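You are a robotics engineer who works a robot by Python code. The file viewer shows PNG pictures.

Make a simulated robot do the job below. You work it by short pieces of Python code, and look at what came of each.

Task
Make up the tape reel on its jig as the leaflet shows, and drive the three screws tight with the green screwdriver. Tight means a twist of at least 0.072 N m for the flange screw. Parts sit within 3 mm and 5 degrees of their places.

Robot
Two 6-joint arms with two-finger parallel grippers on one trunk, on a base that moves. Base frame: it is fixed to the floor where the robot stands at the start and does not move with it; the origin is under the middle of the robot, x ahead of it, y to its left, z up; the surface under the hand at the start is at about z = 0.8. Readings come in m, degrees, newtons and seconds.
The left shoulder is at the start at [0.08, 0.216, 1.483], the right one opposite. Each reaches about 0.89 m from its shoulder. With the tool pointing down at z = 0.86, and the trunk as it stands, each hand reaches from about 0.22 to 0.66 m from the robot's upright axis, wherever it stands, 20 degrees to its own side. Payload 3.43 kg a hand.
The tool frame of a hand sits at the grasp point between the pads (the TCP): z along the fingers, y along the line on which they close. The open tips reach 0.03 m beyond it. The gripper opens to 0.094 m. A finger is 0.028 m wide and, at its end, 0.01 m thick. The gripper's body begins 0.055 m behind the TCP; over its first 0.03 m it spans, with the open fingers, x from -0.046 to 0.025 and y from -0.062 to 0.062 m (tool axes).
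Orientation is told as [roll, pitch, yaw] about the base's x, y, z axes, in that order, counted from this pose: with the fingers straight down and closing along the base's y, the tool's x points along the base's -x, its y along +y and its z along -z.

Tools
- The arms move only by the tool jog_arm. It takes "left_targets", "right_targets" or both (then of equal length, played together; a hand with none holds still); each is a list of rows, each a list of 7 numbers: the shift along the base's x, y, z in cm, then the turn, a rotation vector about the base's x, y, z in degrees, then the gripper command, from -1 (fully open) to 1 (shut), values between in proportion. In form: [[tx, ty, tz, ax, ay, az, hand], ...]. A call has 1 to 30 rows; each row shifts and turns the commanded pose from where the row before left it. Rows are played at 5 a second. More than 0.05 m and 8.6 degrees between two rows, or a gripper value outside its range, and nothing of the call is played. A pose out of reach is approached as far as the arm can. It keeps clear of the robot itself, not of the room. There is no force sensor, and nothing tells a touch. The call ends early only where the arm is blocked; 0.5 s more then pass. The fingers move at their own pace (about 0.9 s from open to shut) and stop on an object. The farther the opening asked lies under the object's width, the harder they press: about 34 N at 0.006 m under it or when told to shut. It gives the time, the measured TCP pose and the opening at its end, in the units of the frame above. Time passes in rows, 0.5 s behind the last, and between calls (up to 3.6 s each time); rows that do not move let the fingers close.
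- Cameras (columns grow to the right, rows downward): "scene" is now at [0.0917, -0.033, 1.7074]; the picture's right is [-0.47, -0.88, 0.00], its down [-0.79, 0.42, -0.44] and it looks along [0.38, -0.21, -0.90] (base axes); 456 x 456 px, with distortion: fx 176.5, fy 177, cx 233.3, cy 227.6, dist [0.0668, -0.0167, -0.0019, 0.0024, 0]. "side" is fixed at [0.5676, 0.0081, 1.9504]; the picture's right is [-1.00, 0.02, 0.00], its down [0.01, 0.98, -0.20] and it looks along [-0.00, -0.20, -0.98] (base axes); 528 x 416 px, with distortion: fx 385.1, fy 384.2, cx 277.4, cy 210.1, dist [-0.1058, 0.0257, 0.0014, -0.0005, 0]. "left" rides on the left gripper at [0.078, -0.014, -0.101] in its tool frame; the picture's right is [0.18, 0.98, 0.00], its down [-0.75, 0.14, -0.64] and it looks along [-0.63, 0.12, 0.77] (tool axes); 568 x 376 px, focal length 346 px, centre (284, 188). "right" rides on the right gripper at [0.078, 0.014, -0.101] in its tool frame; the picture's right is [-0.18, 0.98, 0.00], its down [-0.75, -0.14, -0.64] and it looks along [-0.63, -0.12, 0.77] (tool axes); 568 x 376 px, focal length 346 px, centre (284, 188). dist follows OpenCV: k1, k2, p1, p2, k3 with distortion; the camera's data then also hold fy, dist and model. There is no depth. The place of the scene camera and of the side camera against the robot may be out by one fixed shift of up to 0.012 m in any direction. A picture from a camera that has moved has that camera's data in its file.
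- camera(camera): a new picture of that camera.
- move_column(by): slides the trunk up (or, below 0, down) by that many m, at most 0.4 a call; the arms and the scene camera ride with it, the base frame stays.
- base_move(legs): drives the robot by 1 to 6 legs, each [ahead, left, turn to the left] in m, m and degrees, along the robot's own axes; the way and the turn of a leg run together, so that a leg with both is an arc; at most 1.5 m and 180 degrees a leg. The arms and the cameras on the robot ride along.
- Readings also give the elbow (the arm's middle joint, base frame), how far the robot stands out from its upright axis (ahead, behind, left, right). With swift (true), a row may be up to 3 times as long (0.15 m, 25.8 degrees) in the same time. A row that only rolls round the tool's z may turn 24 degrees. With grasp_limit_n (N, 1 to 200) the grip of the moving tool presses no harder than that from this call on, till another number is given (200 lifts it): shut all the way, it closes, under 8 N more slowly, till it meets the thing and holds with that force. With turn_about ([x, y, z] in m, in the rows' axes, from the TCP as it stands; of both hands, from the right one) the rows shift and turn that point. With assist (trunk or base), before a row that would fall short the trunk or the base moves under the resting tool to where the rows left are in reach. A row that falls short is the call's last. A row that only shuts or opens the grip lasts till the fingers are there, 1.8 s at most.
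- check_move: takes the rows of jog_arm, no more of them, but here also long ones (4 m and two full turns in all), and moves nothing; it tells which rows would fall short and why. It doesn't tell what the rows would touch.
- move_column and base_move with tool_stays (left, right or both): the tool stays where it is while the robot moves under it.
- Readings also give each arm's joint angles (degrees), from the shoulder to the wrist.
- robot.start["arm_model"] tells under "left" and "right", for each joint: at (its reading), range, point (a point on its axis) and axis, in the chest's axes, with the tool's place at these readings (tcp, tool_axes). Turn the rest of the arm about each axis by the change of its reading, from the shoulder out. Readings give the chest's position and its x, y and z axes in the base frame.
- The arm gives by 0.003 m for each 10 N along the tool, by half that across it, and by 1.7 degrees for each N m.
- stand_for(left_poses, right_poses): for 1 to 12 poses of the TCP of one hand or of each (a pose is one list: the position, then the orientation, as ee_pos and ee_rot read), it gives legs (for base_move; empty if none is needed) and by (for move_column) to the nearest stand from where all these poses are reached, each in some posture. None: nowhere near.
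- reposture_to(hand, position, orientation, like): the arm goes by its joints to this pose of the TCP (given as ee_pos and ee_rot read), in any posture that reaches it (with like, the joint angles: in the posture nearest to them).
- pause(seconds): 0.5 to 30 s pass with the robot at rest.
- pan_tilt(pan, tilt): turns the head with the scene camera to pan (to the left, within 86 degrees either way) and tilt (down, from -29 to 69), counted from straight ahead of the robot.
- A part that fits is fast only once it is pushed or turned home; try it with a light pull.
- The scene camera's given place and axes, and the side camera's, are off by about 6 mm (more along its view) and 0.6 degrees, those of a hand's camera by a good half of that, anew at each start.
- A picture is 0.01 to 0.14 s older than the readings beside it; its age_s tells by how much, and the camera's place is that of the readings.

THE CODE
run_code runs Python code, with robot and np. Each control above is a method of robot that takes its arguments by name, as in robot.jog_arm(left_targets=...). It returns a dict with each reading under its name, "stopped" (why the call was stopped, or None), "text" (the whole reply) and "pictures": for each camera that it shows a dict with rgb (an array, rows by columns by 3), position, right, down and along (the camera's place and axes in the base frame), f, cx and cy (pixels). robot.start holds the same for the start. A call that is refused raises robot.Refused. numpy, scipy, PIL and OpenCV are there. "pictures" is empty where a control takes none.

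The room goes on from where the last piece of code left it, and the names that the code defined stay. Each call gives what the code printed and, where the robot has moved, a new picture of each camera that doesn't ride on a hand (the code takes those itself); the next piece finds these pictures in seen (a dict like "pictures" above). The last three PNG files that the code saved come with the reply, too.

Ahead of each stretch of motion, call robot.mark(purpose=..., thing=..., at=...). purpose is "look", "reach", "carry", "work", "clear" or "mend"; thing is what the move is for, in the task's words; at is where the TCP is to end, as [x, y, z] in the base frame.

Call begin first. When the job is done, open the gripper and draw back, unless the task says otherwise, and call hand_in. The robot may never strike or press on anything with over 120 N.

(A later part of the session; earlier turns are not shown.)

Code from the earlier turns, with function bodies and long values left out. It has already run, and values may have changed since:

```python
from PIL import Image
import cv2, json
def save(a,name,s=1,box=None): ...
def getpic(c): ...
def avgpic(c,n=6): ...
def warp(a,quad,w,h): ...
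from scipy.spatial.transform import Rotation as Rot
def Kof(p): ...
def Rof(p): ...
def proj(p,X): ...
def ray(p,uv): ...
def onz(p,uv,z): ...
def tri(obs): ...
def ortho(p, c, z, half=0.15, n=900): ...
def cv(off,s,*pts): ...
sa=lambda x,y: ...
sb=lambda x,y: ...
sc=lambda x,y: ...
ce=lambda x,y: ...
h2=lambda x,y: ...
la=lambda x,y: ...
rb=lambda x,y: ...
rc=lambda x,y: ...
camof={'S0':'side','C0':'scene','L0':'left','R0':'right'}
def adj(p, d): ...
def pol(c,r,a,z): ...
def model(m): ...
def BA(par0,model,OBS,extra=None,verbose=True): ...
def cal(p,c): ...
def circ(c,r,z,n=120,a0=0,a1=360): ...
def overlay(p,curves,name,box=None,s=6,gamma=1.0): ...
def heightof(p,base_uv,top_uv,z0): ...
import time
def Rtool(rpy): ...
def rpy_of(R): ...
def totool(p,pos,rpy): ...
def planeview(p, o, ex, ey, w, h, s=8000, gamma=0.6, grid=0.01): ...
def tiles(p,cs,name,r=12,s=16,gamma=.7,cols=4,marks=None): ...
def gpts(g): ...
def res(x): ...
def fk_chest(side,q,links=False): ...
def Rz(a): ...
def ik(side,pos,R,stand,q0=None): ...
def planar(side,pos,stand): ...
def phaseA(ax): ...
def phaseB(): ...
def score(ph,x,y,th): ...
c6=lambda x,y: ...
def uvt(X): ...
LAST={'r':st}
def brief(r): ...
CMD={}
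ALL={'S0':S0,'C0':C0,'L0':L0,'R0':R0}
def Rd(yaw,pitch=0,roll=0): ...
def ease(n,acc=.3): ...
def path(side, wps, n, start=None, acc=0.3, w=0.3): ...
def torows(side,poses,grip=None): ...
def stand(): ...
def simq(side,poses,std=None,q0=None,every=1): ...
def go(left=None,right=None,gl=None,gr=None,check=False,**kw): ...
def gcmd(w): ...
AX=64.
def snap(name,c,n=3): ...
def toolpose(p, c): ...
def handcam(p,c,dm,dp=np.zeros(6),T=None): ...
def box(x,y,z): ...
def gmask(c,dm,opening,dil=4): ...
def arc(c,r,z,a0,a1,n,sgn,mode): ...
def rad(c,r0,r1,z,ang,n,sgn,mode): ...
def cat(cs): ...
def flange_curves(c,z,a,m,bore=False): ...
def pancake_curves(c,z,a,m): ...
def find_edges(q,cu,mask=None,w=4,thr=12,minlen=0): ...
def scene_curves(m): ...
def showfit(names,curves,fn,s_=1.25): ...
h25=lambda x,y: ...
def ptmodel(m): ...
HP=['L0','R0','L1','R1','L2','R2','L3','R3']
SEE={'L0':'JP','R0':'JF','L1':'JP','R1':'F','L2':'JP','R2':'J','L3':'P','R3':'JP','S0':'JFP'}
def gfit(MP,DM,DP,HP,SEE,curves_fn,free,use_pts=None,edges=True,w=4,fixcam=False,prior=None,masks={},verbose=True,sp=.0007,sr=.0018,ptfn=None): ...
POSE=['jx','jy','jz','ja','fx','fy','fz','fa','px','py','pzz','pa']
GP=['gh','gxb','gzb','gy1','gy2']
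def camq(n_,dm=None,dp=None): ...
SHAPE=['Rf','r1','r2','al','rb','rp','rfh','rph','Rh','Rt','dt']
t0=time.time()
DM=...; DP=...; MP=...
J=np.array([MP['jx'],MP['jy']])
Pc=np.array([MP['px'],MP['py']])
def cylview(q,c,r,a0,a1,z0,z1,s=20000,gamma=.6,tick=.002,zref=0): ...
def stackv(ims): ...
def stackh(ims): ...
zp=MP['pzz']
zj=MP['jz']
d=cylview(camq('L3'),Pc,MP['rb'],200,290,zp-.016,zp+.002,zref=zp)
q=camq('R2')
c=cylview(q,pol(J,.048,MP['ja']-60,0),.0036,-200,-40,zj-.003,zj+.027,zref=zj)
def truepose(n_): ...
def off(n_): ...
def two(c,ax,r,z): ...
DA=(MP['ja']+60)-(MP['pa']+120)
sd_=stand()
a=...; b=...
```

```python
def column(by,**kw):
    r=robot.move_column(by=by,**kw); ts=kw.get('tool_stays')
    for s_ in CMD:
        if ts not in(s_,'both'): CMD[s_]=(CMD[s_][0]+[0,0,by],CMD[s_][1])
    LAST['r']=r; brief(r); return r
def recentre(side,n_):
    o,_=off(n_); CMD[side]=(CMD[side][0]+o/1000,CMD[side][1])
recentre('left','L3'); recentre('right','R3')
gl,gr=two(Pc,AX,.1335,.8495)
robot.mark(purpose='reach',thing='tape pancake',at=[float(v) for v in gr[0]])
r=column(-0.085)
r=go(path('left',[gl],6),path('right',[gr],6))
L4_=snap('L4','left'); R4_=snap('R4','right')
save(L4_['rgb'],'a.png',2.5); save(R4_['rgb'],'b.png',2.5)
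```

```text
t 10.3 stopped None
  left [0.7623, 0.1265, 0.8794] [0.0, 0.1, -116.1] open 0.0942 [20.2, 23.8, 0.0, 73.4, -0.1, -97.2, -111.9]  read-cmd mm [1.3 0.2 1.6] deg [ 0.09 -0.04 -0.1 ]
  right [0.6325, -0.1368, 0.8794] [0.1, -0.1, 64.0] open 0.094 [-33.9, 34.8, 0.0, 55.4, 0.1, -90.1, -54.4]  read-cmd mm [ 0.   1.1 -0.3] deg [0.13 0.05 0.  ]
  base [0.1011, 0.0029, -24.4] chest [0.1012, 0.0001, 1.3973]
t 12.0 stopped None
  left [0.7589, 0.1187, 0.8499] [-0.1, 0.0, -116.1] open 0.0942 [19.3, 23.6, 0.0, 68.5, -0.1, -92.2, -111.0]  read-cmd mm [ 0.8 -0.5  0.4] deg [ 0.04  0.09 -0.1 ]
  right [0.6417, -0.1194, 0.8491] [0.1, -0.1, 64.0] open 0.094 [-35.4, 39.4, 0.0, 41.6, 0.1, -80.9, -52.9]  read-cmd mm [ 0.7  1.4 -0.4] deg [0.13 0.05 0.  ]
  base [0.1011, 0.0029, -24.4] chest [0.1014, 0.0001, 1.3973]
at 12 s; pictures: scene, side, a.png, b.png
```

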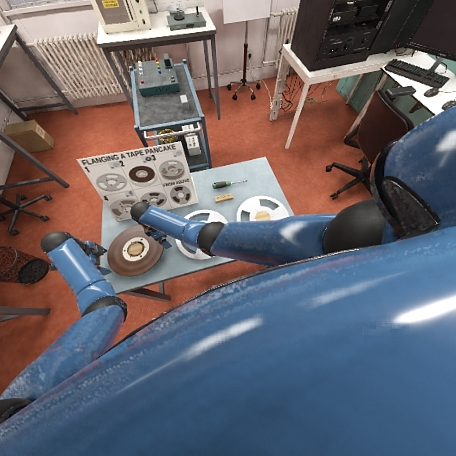

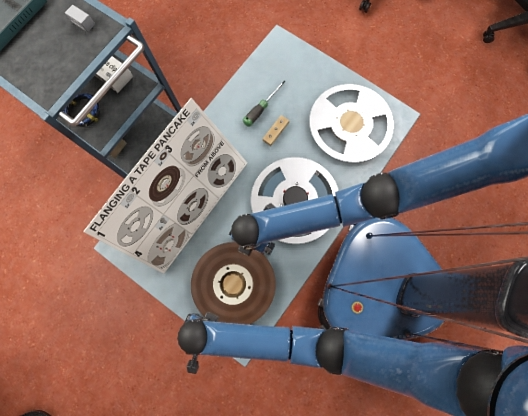

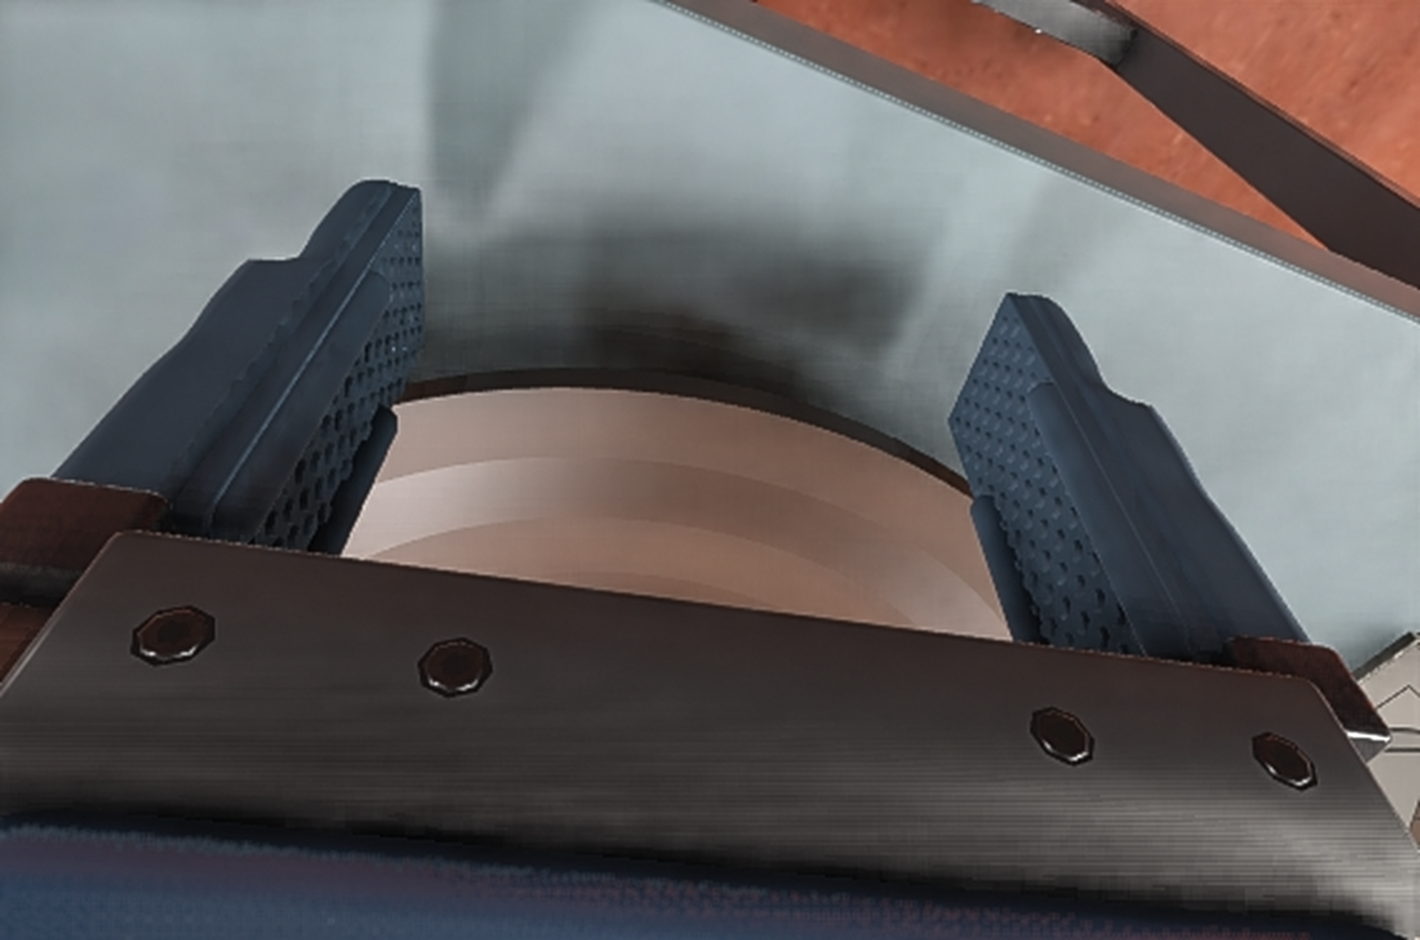

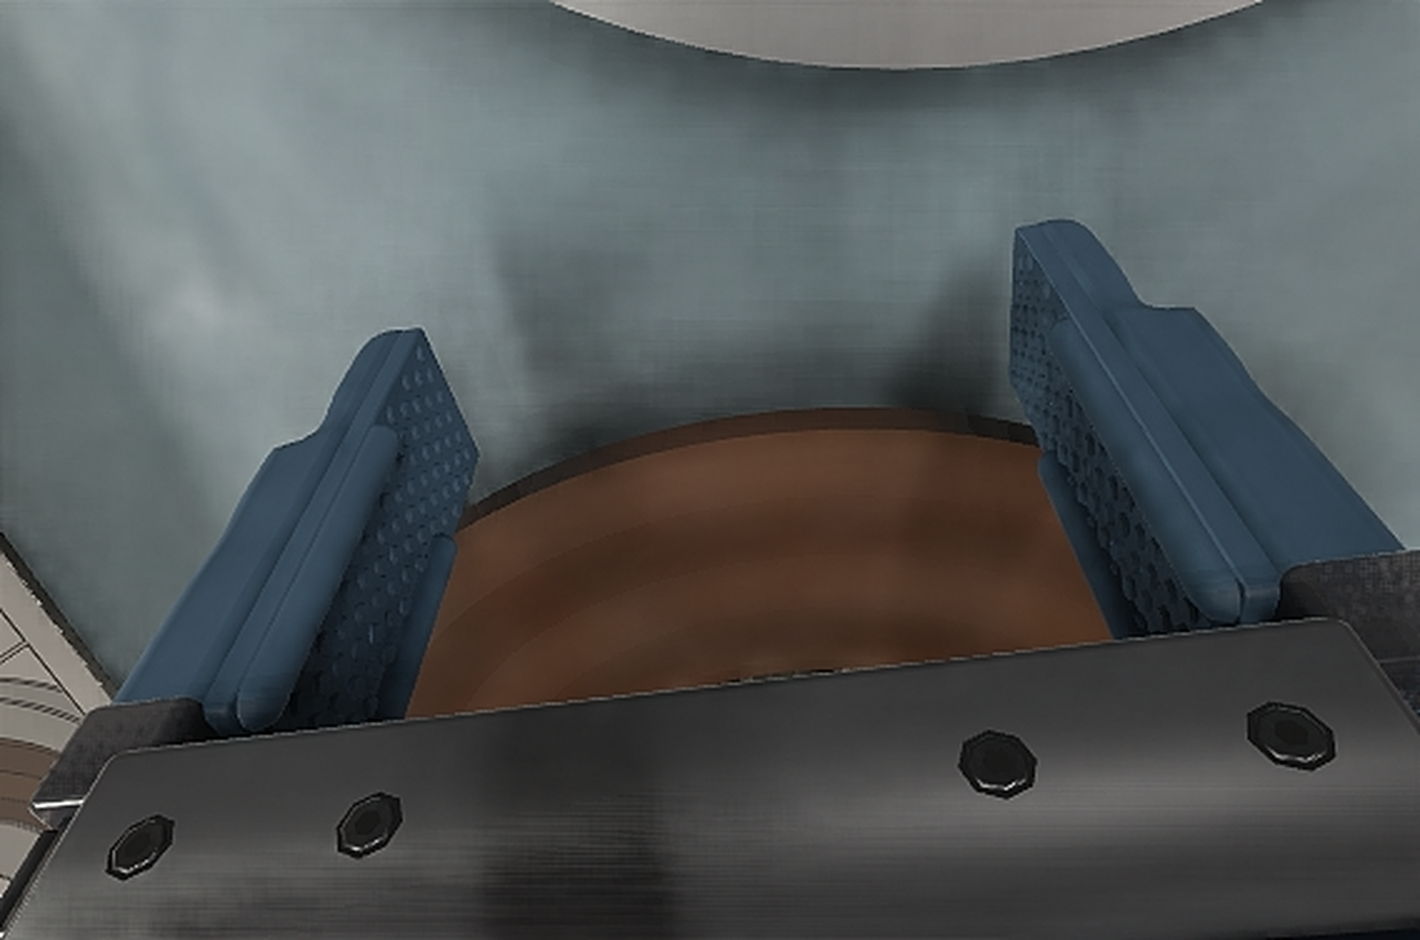

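```python
def rim_curves(m):
    c=(m['px'],m['py'])
    return {'T':cat([arc(c,m['Rt'],m['pzz']-m['dt2'],0,360,360,1,2)]),'B':cat([arc(c,m['Rt'],m['pzz']-m['dt2']-m['tt'],0,360,360,1,2)]),'J':flange_curves((m['jx'],m['jy']),m['jz'],m['ja'],m)}
MP['dt2']=.0022; MP['tt']=.0063
def ovl2(names,curves,fn,box=(120,90,460,260),s=4.4,gamma=.55):
    ims=[]
    for n_ in names:
        overlay(camq(n_),curves,'/tmp/t.png',box,s,gamma); ims.append(np.array(Image.open('/tmp/t.png')))
    save(stackv(ims),fn)
cu=rim_curves(MP); ovl2(['L4','R4'],[cu['T'][0],cu['B'][0]],'a.png')
M2,_,DP=gfit(MP,DM,DP,['L4','R4'],{'L4':'T','R4':'TBJ'},rim_curves,['tt'],fixcam=True,w=3)
for n_ in('L4','R4'): print(n_,*off(n_))
```

```text
L4T:50/0.14  R4T:41/0.14  R4B:26/0.17  R4J:6/0.16  
tt=0.0062(0.0001)
L4 [ 0.26  0.59 -0.46] [ 0.01 -0.   -0.  ]
R4 [-0.4  -0.58 -0.78] [-0.02  0.02 -0.06]
L4 [ 0.5959 -0.5959  0.2312] [ 0.046   0.0704 -0.094 ]
R4 [-0.0018  0.6669 -0.6199] [ 0.1067  0.0407 -0.09  ]
at 12 s; pictures: t.png, a.png
```

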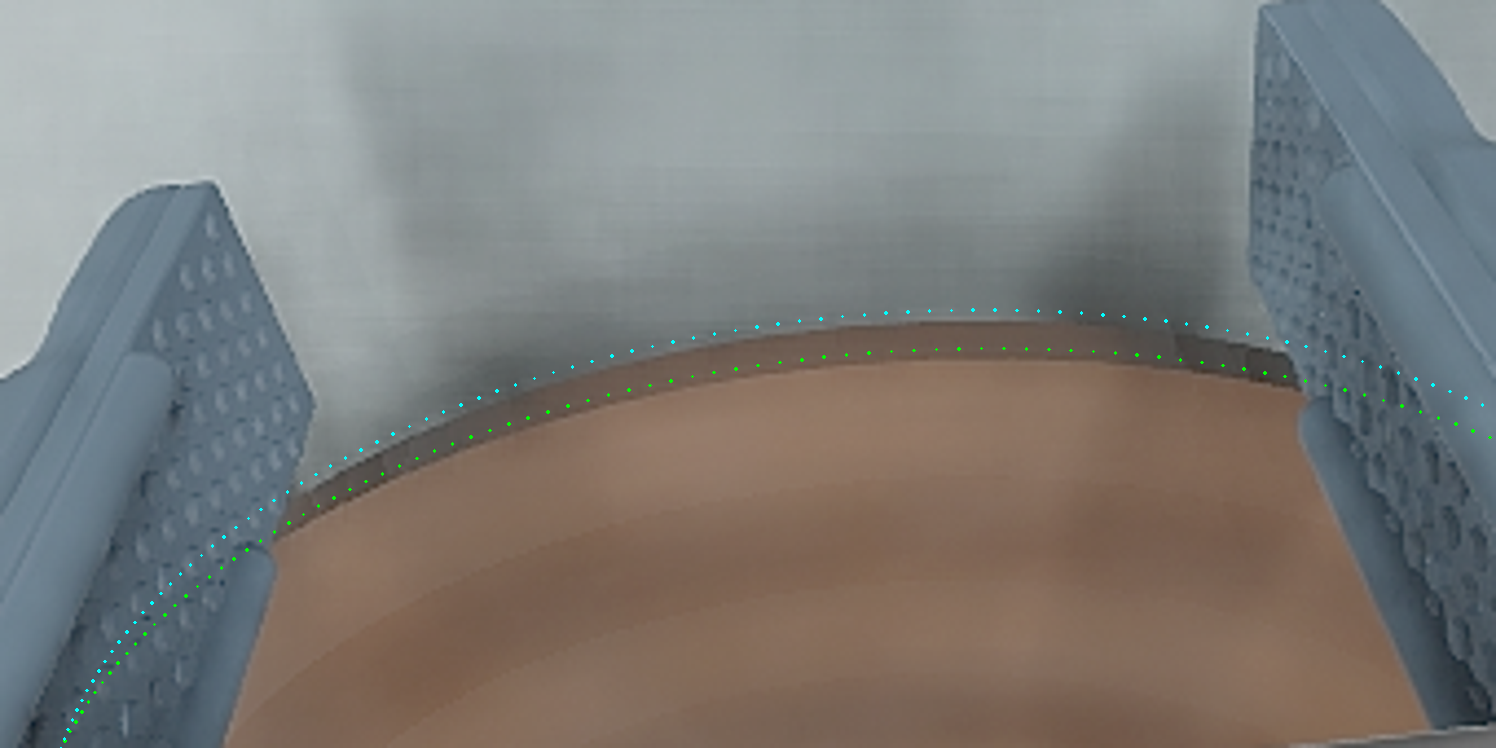

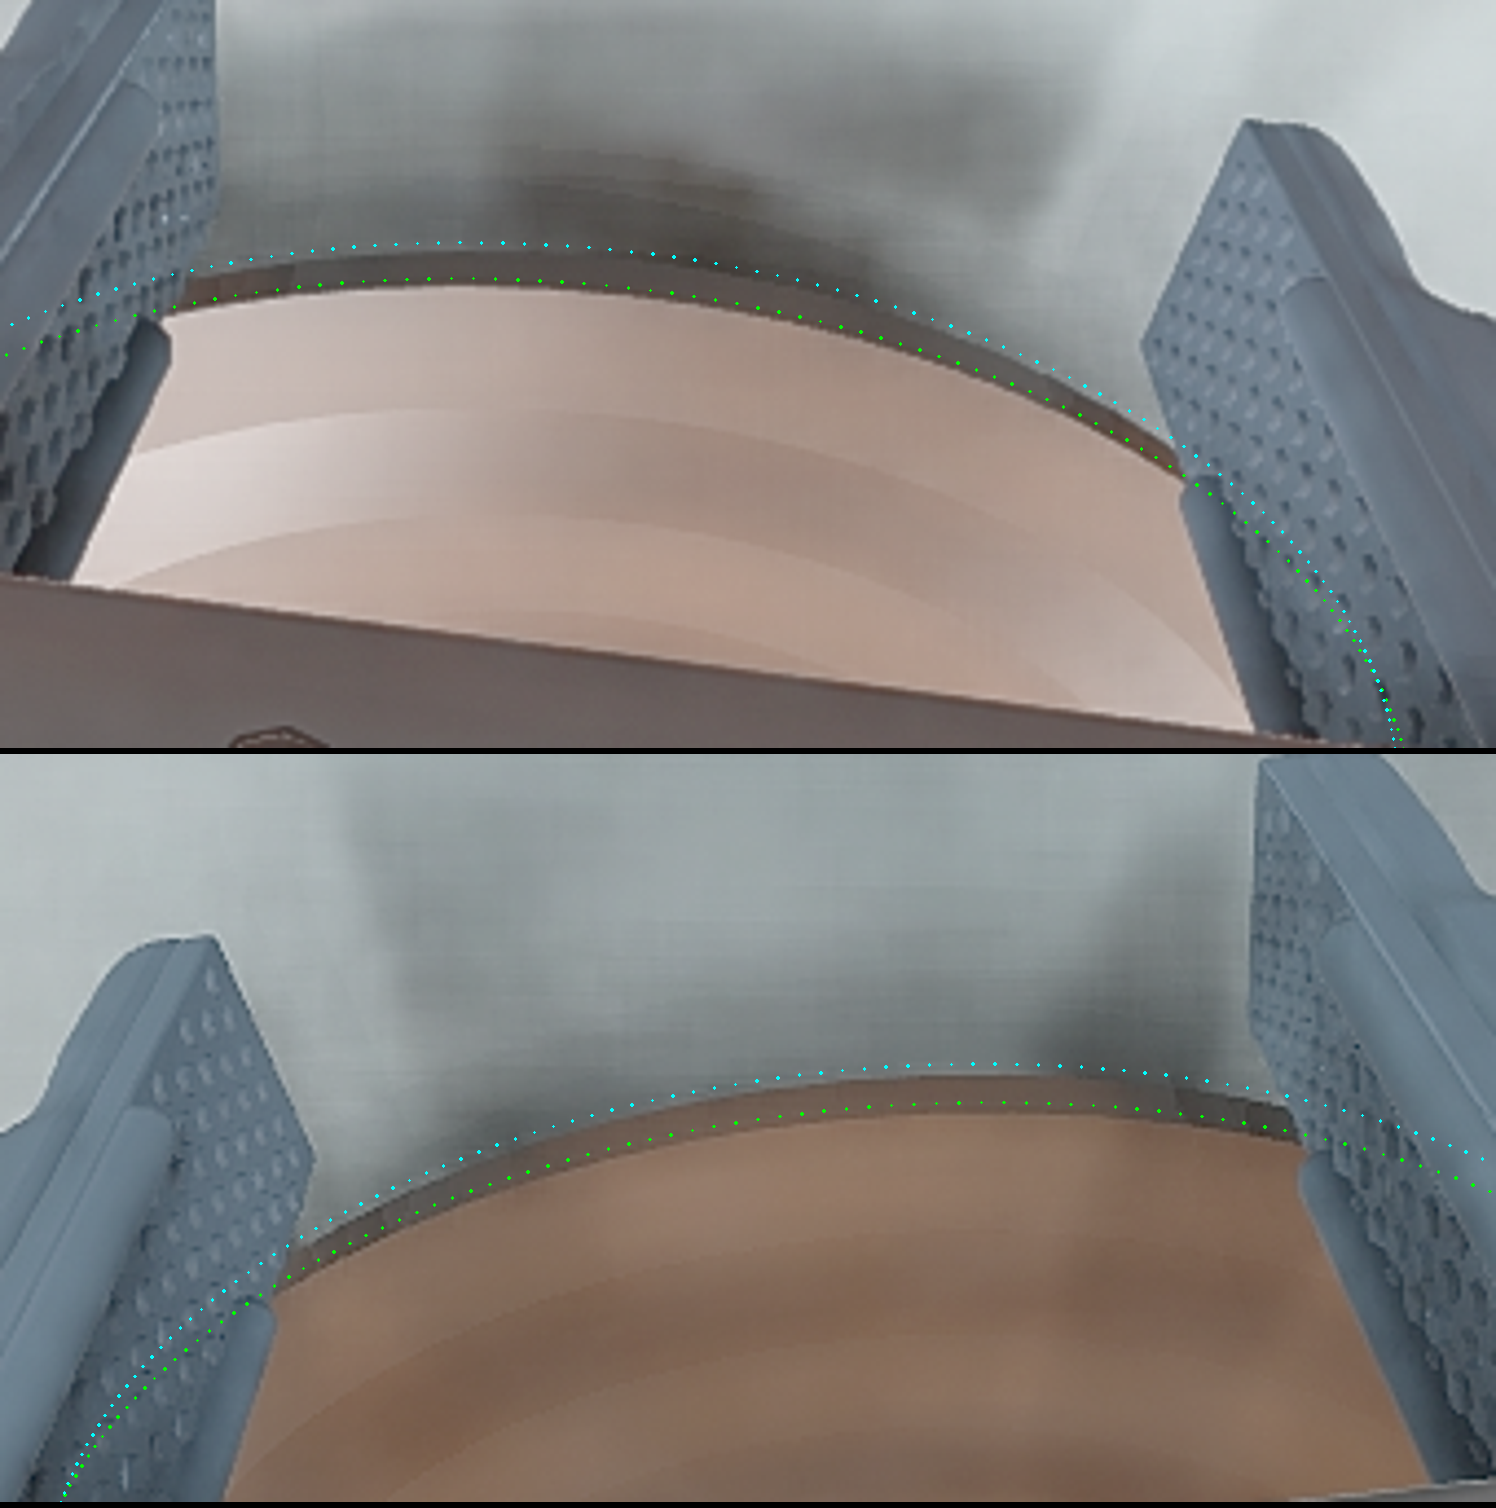

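```python
recentre('left','L4'); recentre('right','R4')
RG=.1229; ZG=.8488
gl,gr=two(Pc,AX,RG,ZG)
robot.mark(purpose='reach',thing='tape pancake',at=[float(v) for v in gr[0]])
r=go(path('left',[gl],6),path('right',[gr],6))
L5_=snap('L5','left'); R5_=snap('R5','right'); S5=snap('S5','side',4)
def ovl2(names,curves,fn,box=(120,90,460,260),s=4.4,gamma=.55):
    ims=[]
    for n_ in names:
        overlay(camq(n_),curves,'/tmp/t.bmp',box,s,gamma); ims.append(np.array(Image.open('/tmp/t.bmp')))
    save(stackv(ims),fn)
M2,_,DP=gfit(MP,DM,DP,['L5','R5'],{'L5':'T','R5':'TBJ'},rim_curves,[],fixcam=True,w=4)
for n_ in('L5','R5'):
    t,R=truepose(n_); print(n_,*off(n_),'r',np.linalg.norm(t[:2]-Pc),'z',t[2])
ovl2(['L5','R5'],[cu['T'][0],cu['B'][0]],'a.png')
M3,_,_=gfit(MP,DM,DP,[],{'S5':'P'},scene_curves,['px','py','pa'],fixcam=True)
```

```text
t 13.3 stopped None
  left [0.7543, 0.1139, 0.8477] [-0.1, 0.4, -115.6] open 0.0942 [18.4, 22.9, 0.0, 69.3, -0.4, -92.2, -109.6]  read-cmd mm [ 0.9  4.3 -1.1] deg [ 0.4  -0.08  0.4 ]
  right [0.6455, -0.1131, 0.85] [0.1, 0.2, 63.8] open 0.094 [-36.1, 41.5, 0.0, 37.7, -0.2, -79.4, -52.1]  read-cmd mm [-0.2 -1.8  1.2] deg [-0.14  0.18 -0.2 ]
  base [0.101, 0.0029, -24.4] chest [0.1012, 0.0002, 1.3973]
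L5T:45/0.17  R5T:7/0.17  R5B:26/0.09  

L5 [-0.05 -0.15  0.04] [-0.  0.  0.]
R5 [-0.85 -0.32 -0.4 ] [-0.01 -0.01  0.03]
L5 [ 0.4761  3.1411 -0.7816] [ 0.3675 -0.131   0.3859] r 0.12593544133028256 z 0.848018440705782
R5 [-1.2409 -2.485   0.2324] [-0.1681  0.1951 -0.2173] r 0.12567748520192534 z 0.8490323732385145
S5P:217/0.18  
px=0.6999(0.0001), py=-0.0012(0.0002), pa=-71.5089(0.4344)
at 13 s; pictures: scene, side, a.png
```

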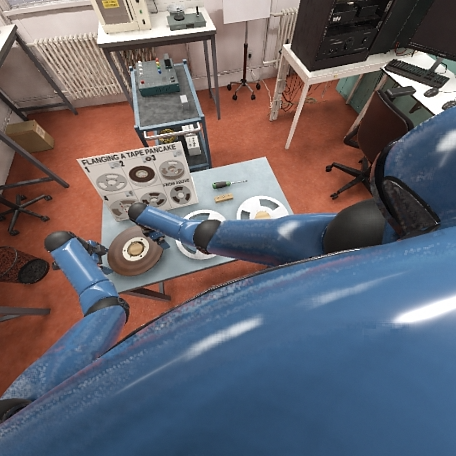

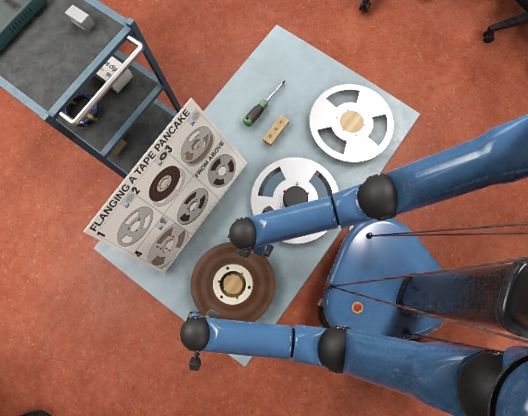

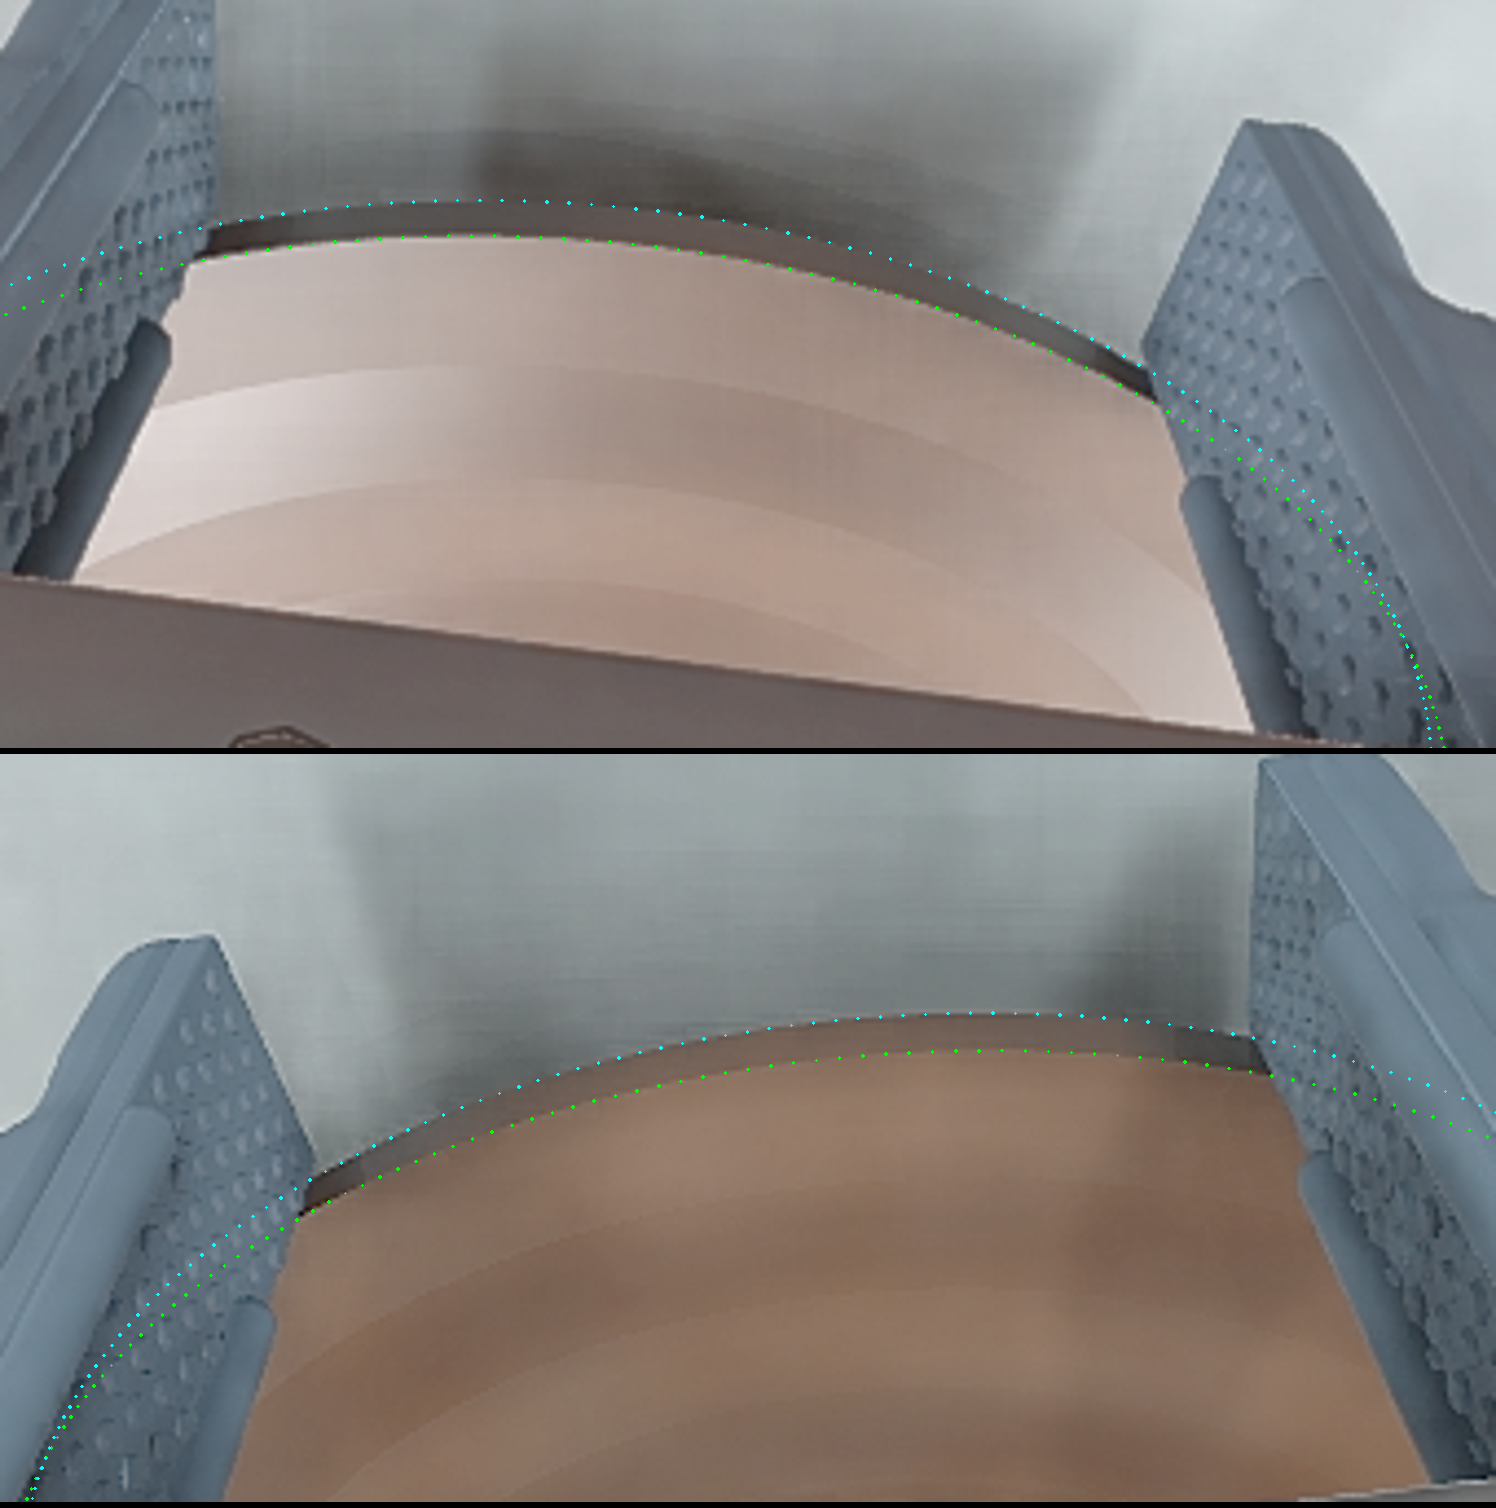

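```python
RG=.1225; ZU=.885
gl,gr=two(Pc,AX,RG,ZU)
robot.mark(purpose='carry',thing='tape pancake',at=[float(v) for v in two(J,AX+DA,RG,.852)[1][0]])
pl=path('left',[two(Pc,AX,RG,ZG)[0]],1); pr=path('right',[two(Pc,AX,RG,ZG)[1]],1)
pl+=path('left',[gl],8,start=pl[-1]); pr+=path('right',[gr],8,start=pr[-1])
r=go(pl,pr)
L6_=snap('L6','left'); R6_=snap('R6','right'); S6=snap('S6','side',4)
def cmp(a,b,box=(150,110,430,220),s=5,gamma=.55):
    return stackv([np.array(Image.fromarray((255*(ALL[k]['rgb']/255.)**gamma).astype(np.uint8)).crop(box).resize((int((box[2]-box[0])*s),int((box[3]-box[1])*s)),Image.BICUBIC)) for k in(a,b)])
save(cmp('L5','L6'),'a.png'); save(cmp('R5','R6'),'b.png')
```

```text
t 15.4 stopped None
  left [0.7533, 0.1136, 0.8849] [-0.1, 0.6, -115.6] open 0.0942 [18.4, 22.4, 0.0, 76.7, -0.6, -99.0, -109.7]  read-cmd mm [ 0.   4.3 -0.1] deg [ 0.58 -0.17  0.4 ]
  right [0.6438, -0.1126, 0.8826] [0.2, 0.5, 63.8] open 0.094 [-36.3, 38.7, 0.0, 49.1, -0.4, -88.2, -51.9]  read-cmd mm [-2.1 -1.7 -2.4] deg [-0.36  0.4  -0.2 ]
  base [0.1011, 0.0029, -24.4] chest [0.1024, 0.0003, 1.3971]
at 15 s; pictures: scene, side, a.png, b.png
```

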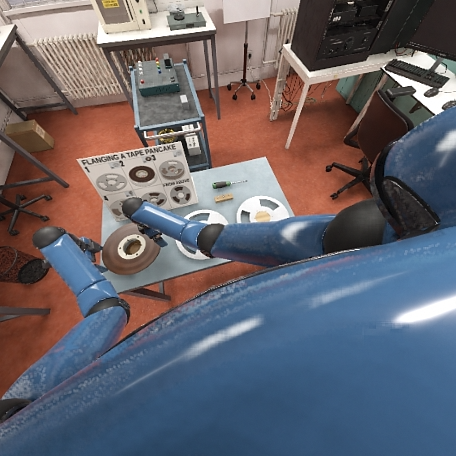

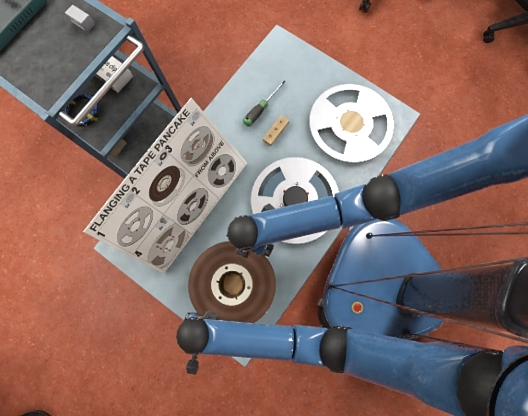

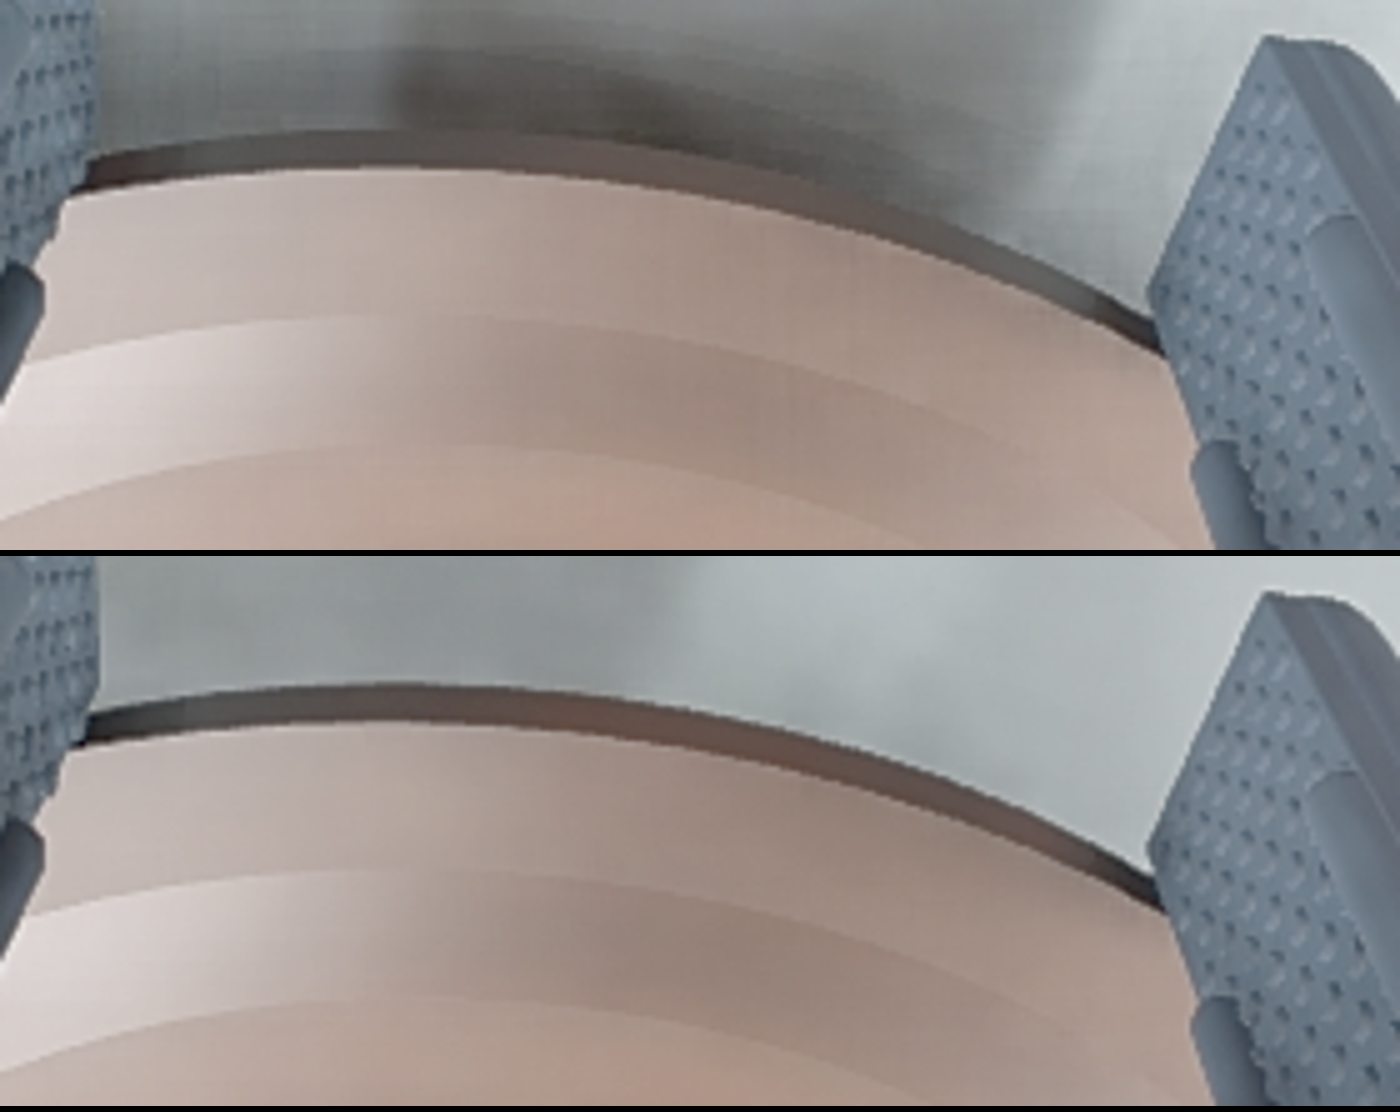

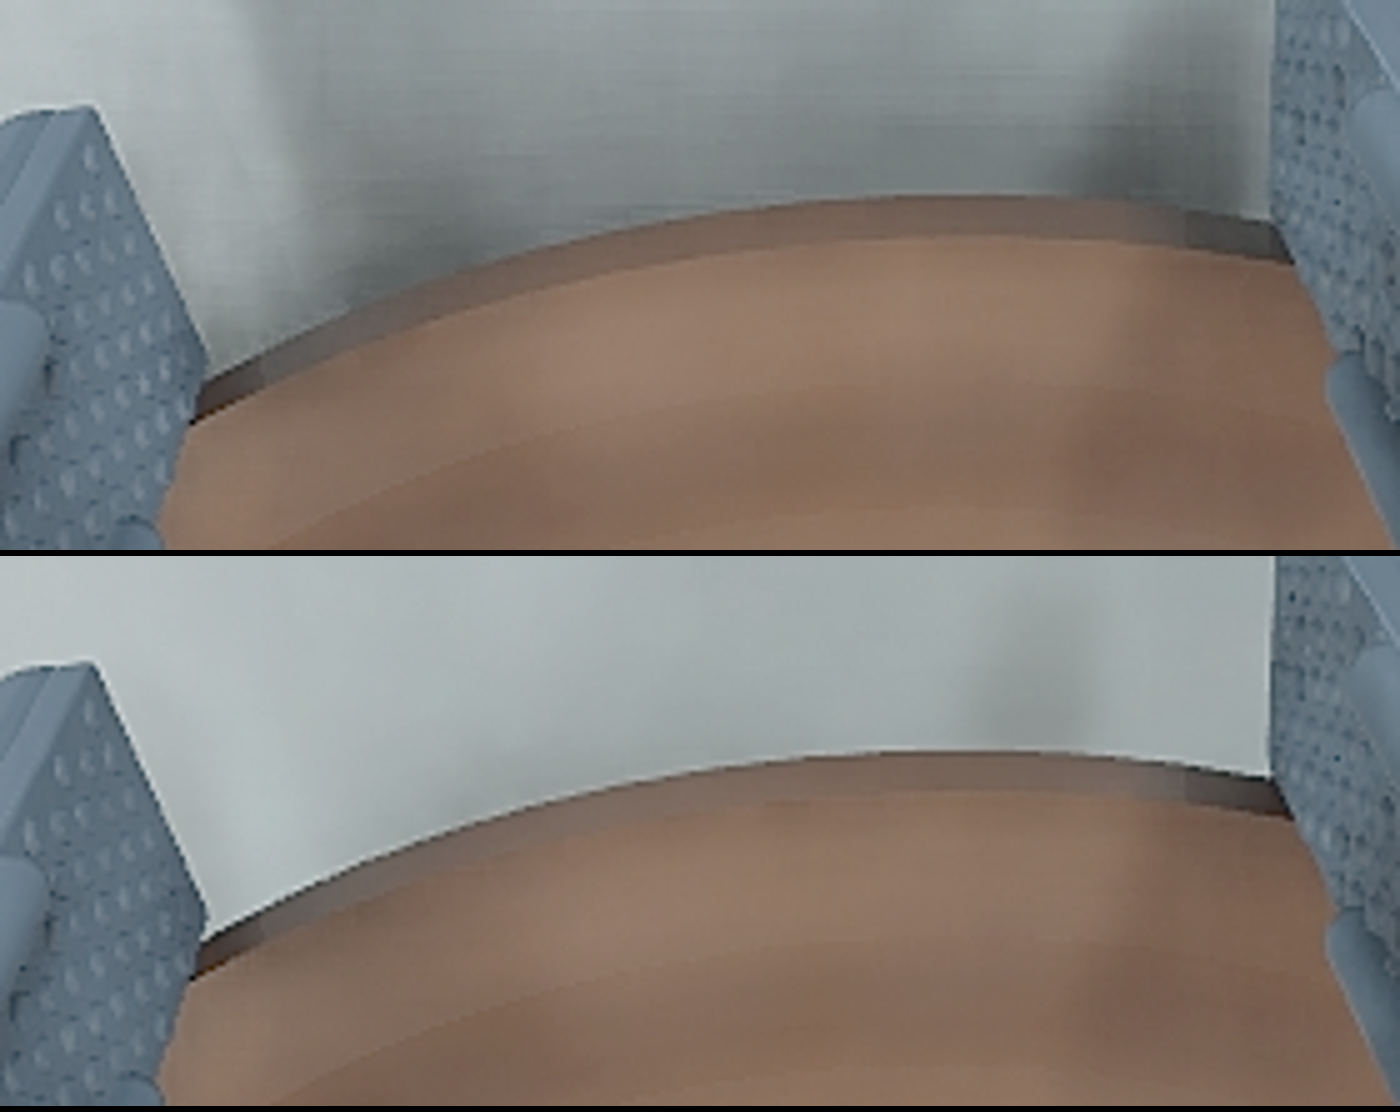

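```python
def carry2(fn,n,acc=.35):
    u=ease(n,acc); ps=[fn(t) for t in u]; return [p[0] for p in ps],[p[1] for p in ps]
def smooth(t,a,b): x=np.clip((t-a)/(b-a),0,1); return x*x*(3-2*x)
pl,pr=carry2(lambda t: two(Pc+(J-Pc)*t,AX+DA*t,RG,ZU-.008*smooth(t,.9,1)),24)
r=go(pl,pr)
L7_=snap('L7','left'); R7_=snap('R7','right'); S7=snap('S7','side',6)
save(L7_['rgb'],'a.png',2.5); save(R7_['rgb'],'b.png',2.5); save(S7['rgb'],'c.png',10,(235,135,355,255))
```

```text
t 20.7 stopped None
  left [0.6142, -0.1701, 0.8751] [0.0, 0.8, -140.8] open 0.0942 [-19.6, 21.0, 0.0, 77.2, -0.8, -98.1, -96.9]  read-cmd mm [ 3.6  3.  -1.9] deg [ 0.5  -0.62  0.23]
  right [0.4186, -0.3289, 0.8761] [0.1, 0.9, 38.7] open 0.094 [-8.0, -0.6, 0.0, 105.5, -0.6, -105.4, -55.2]  read-cmd mm [-1.5 -1.8 -0.9] deg [-0.49  0.76 -0.27]
  base [0.1011, 0.0029, -24.4] chest [0.1019, -0.0, 1.3971]
at 21 s; pictures: scene, side, a.png, b.png, c.png
```

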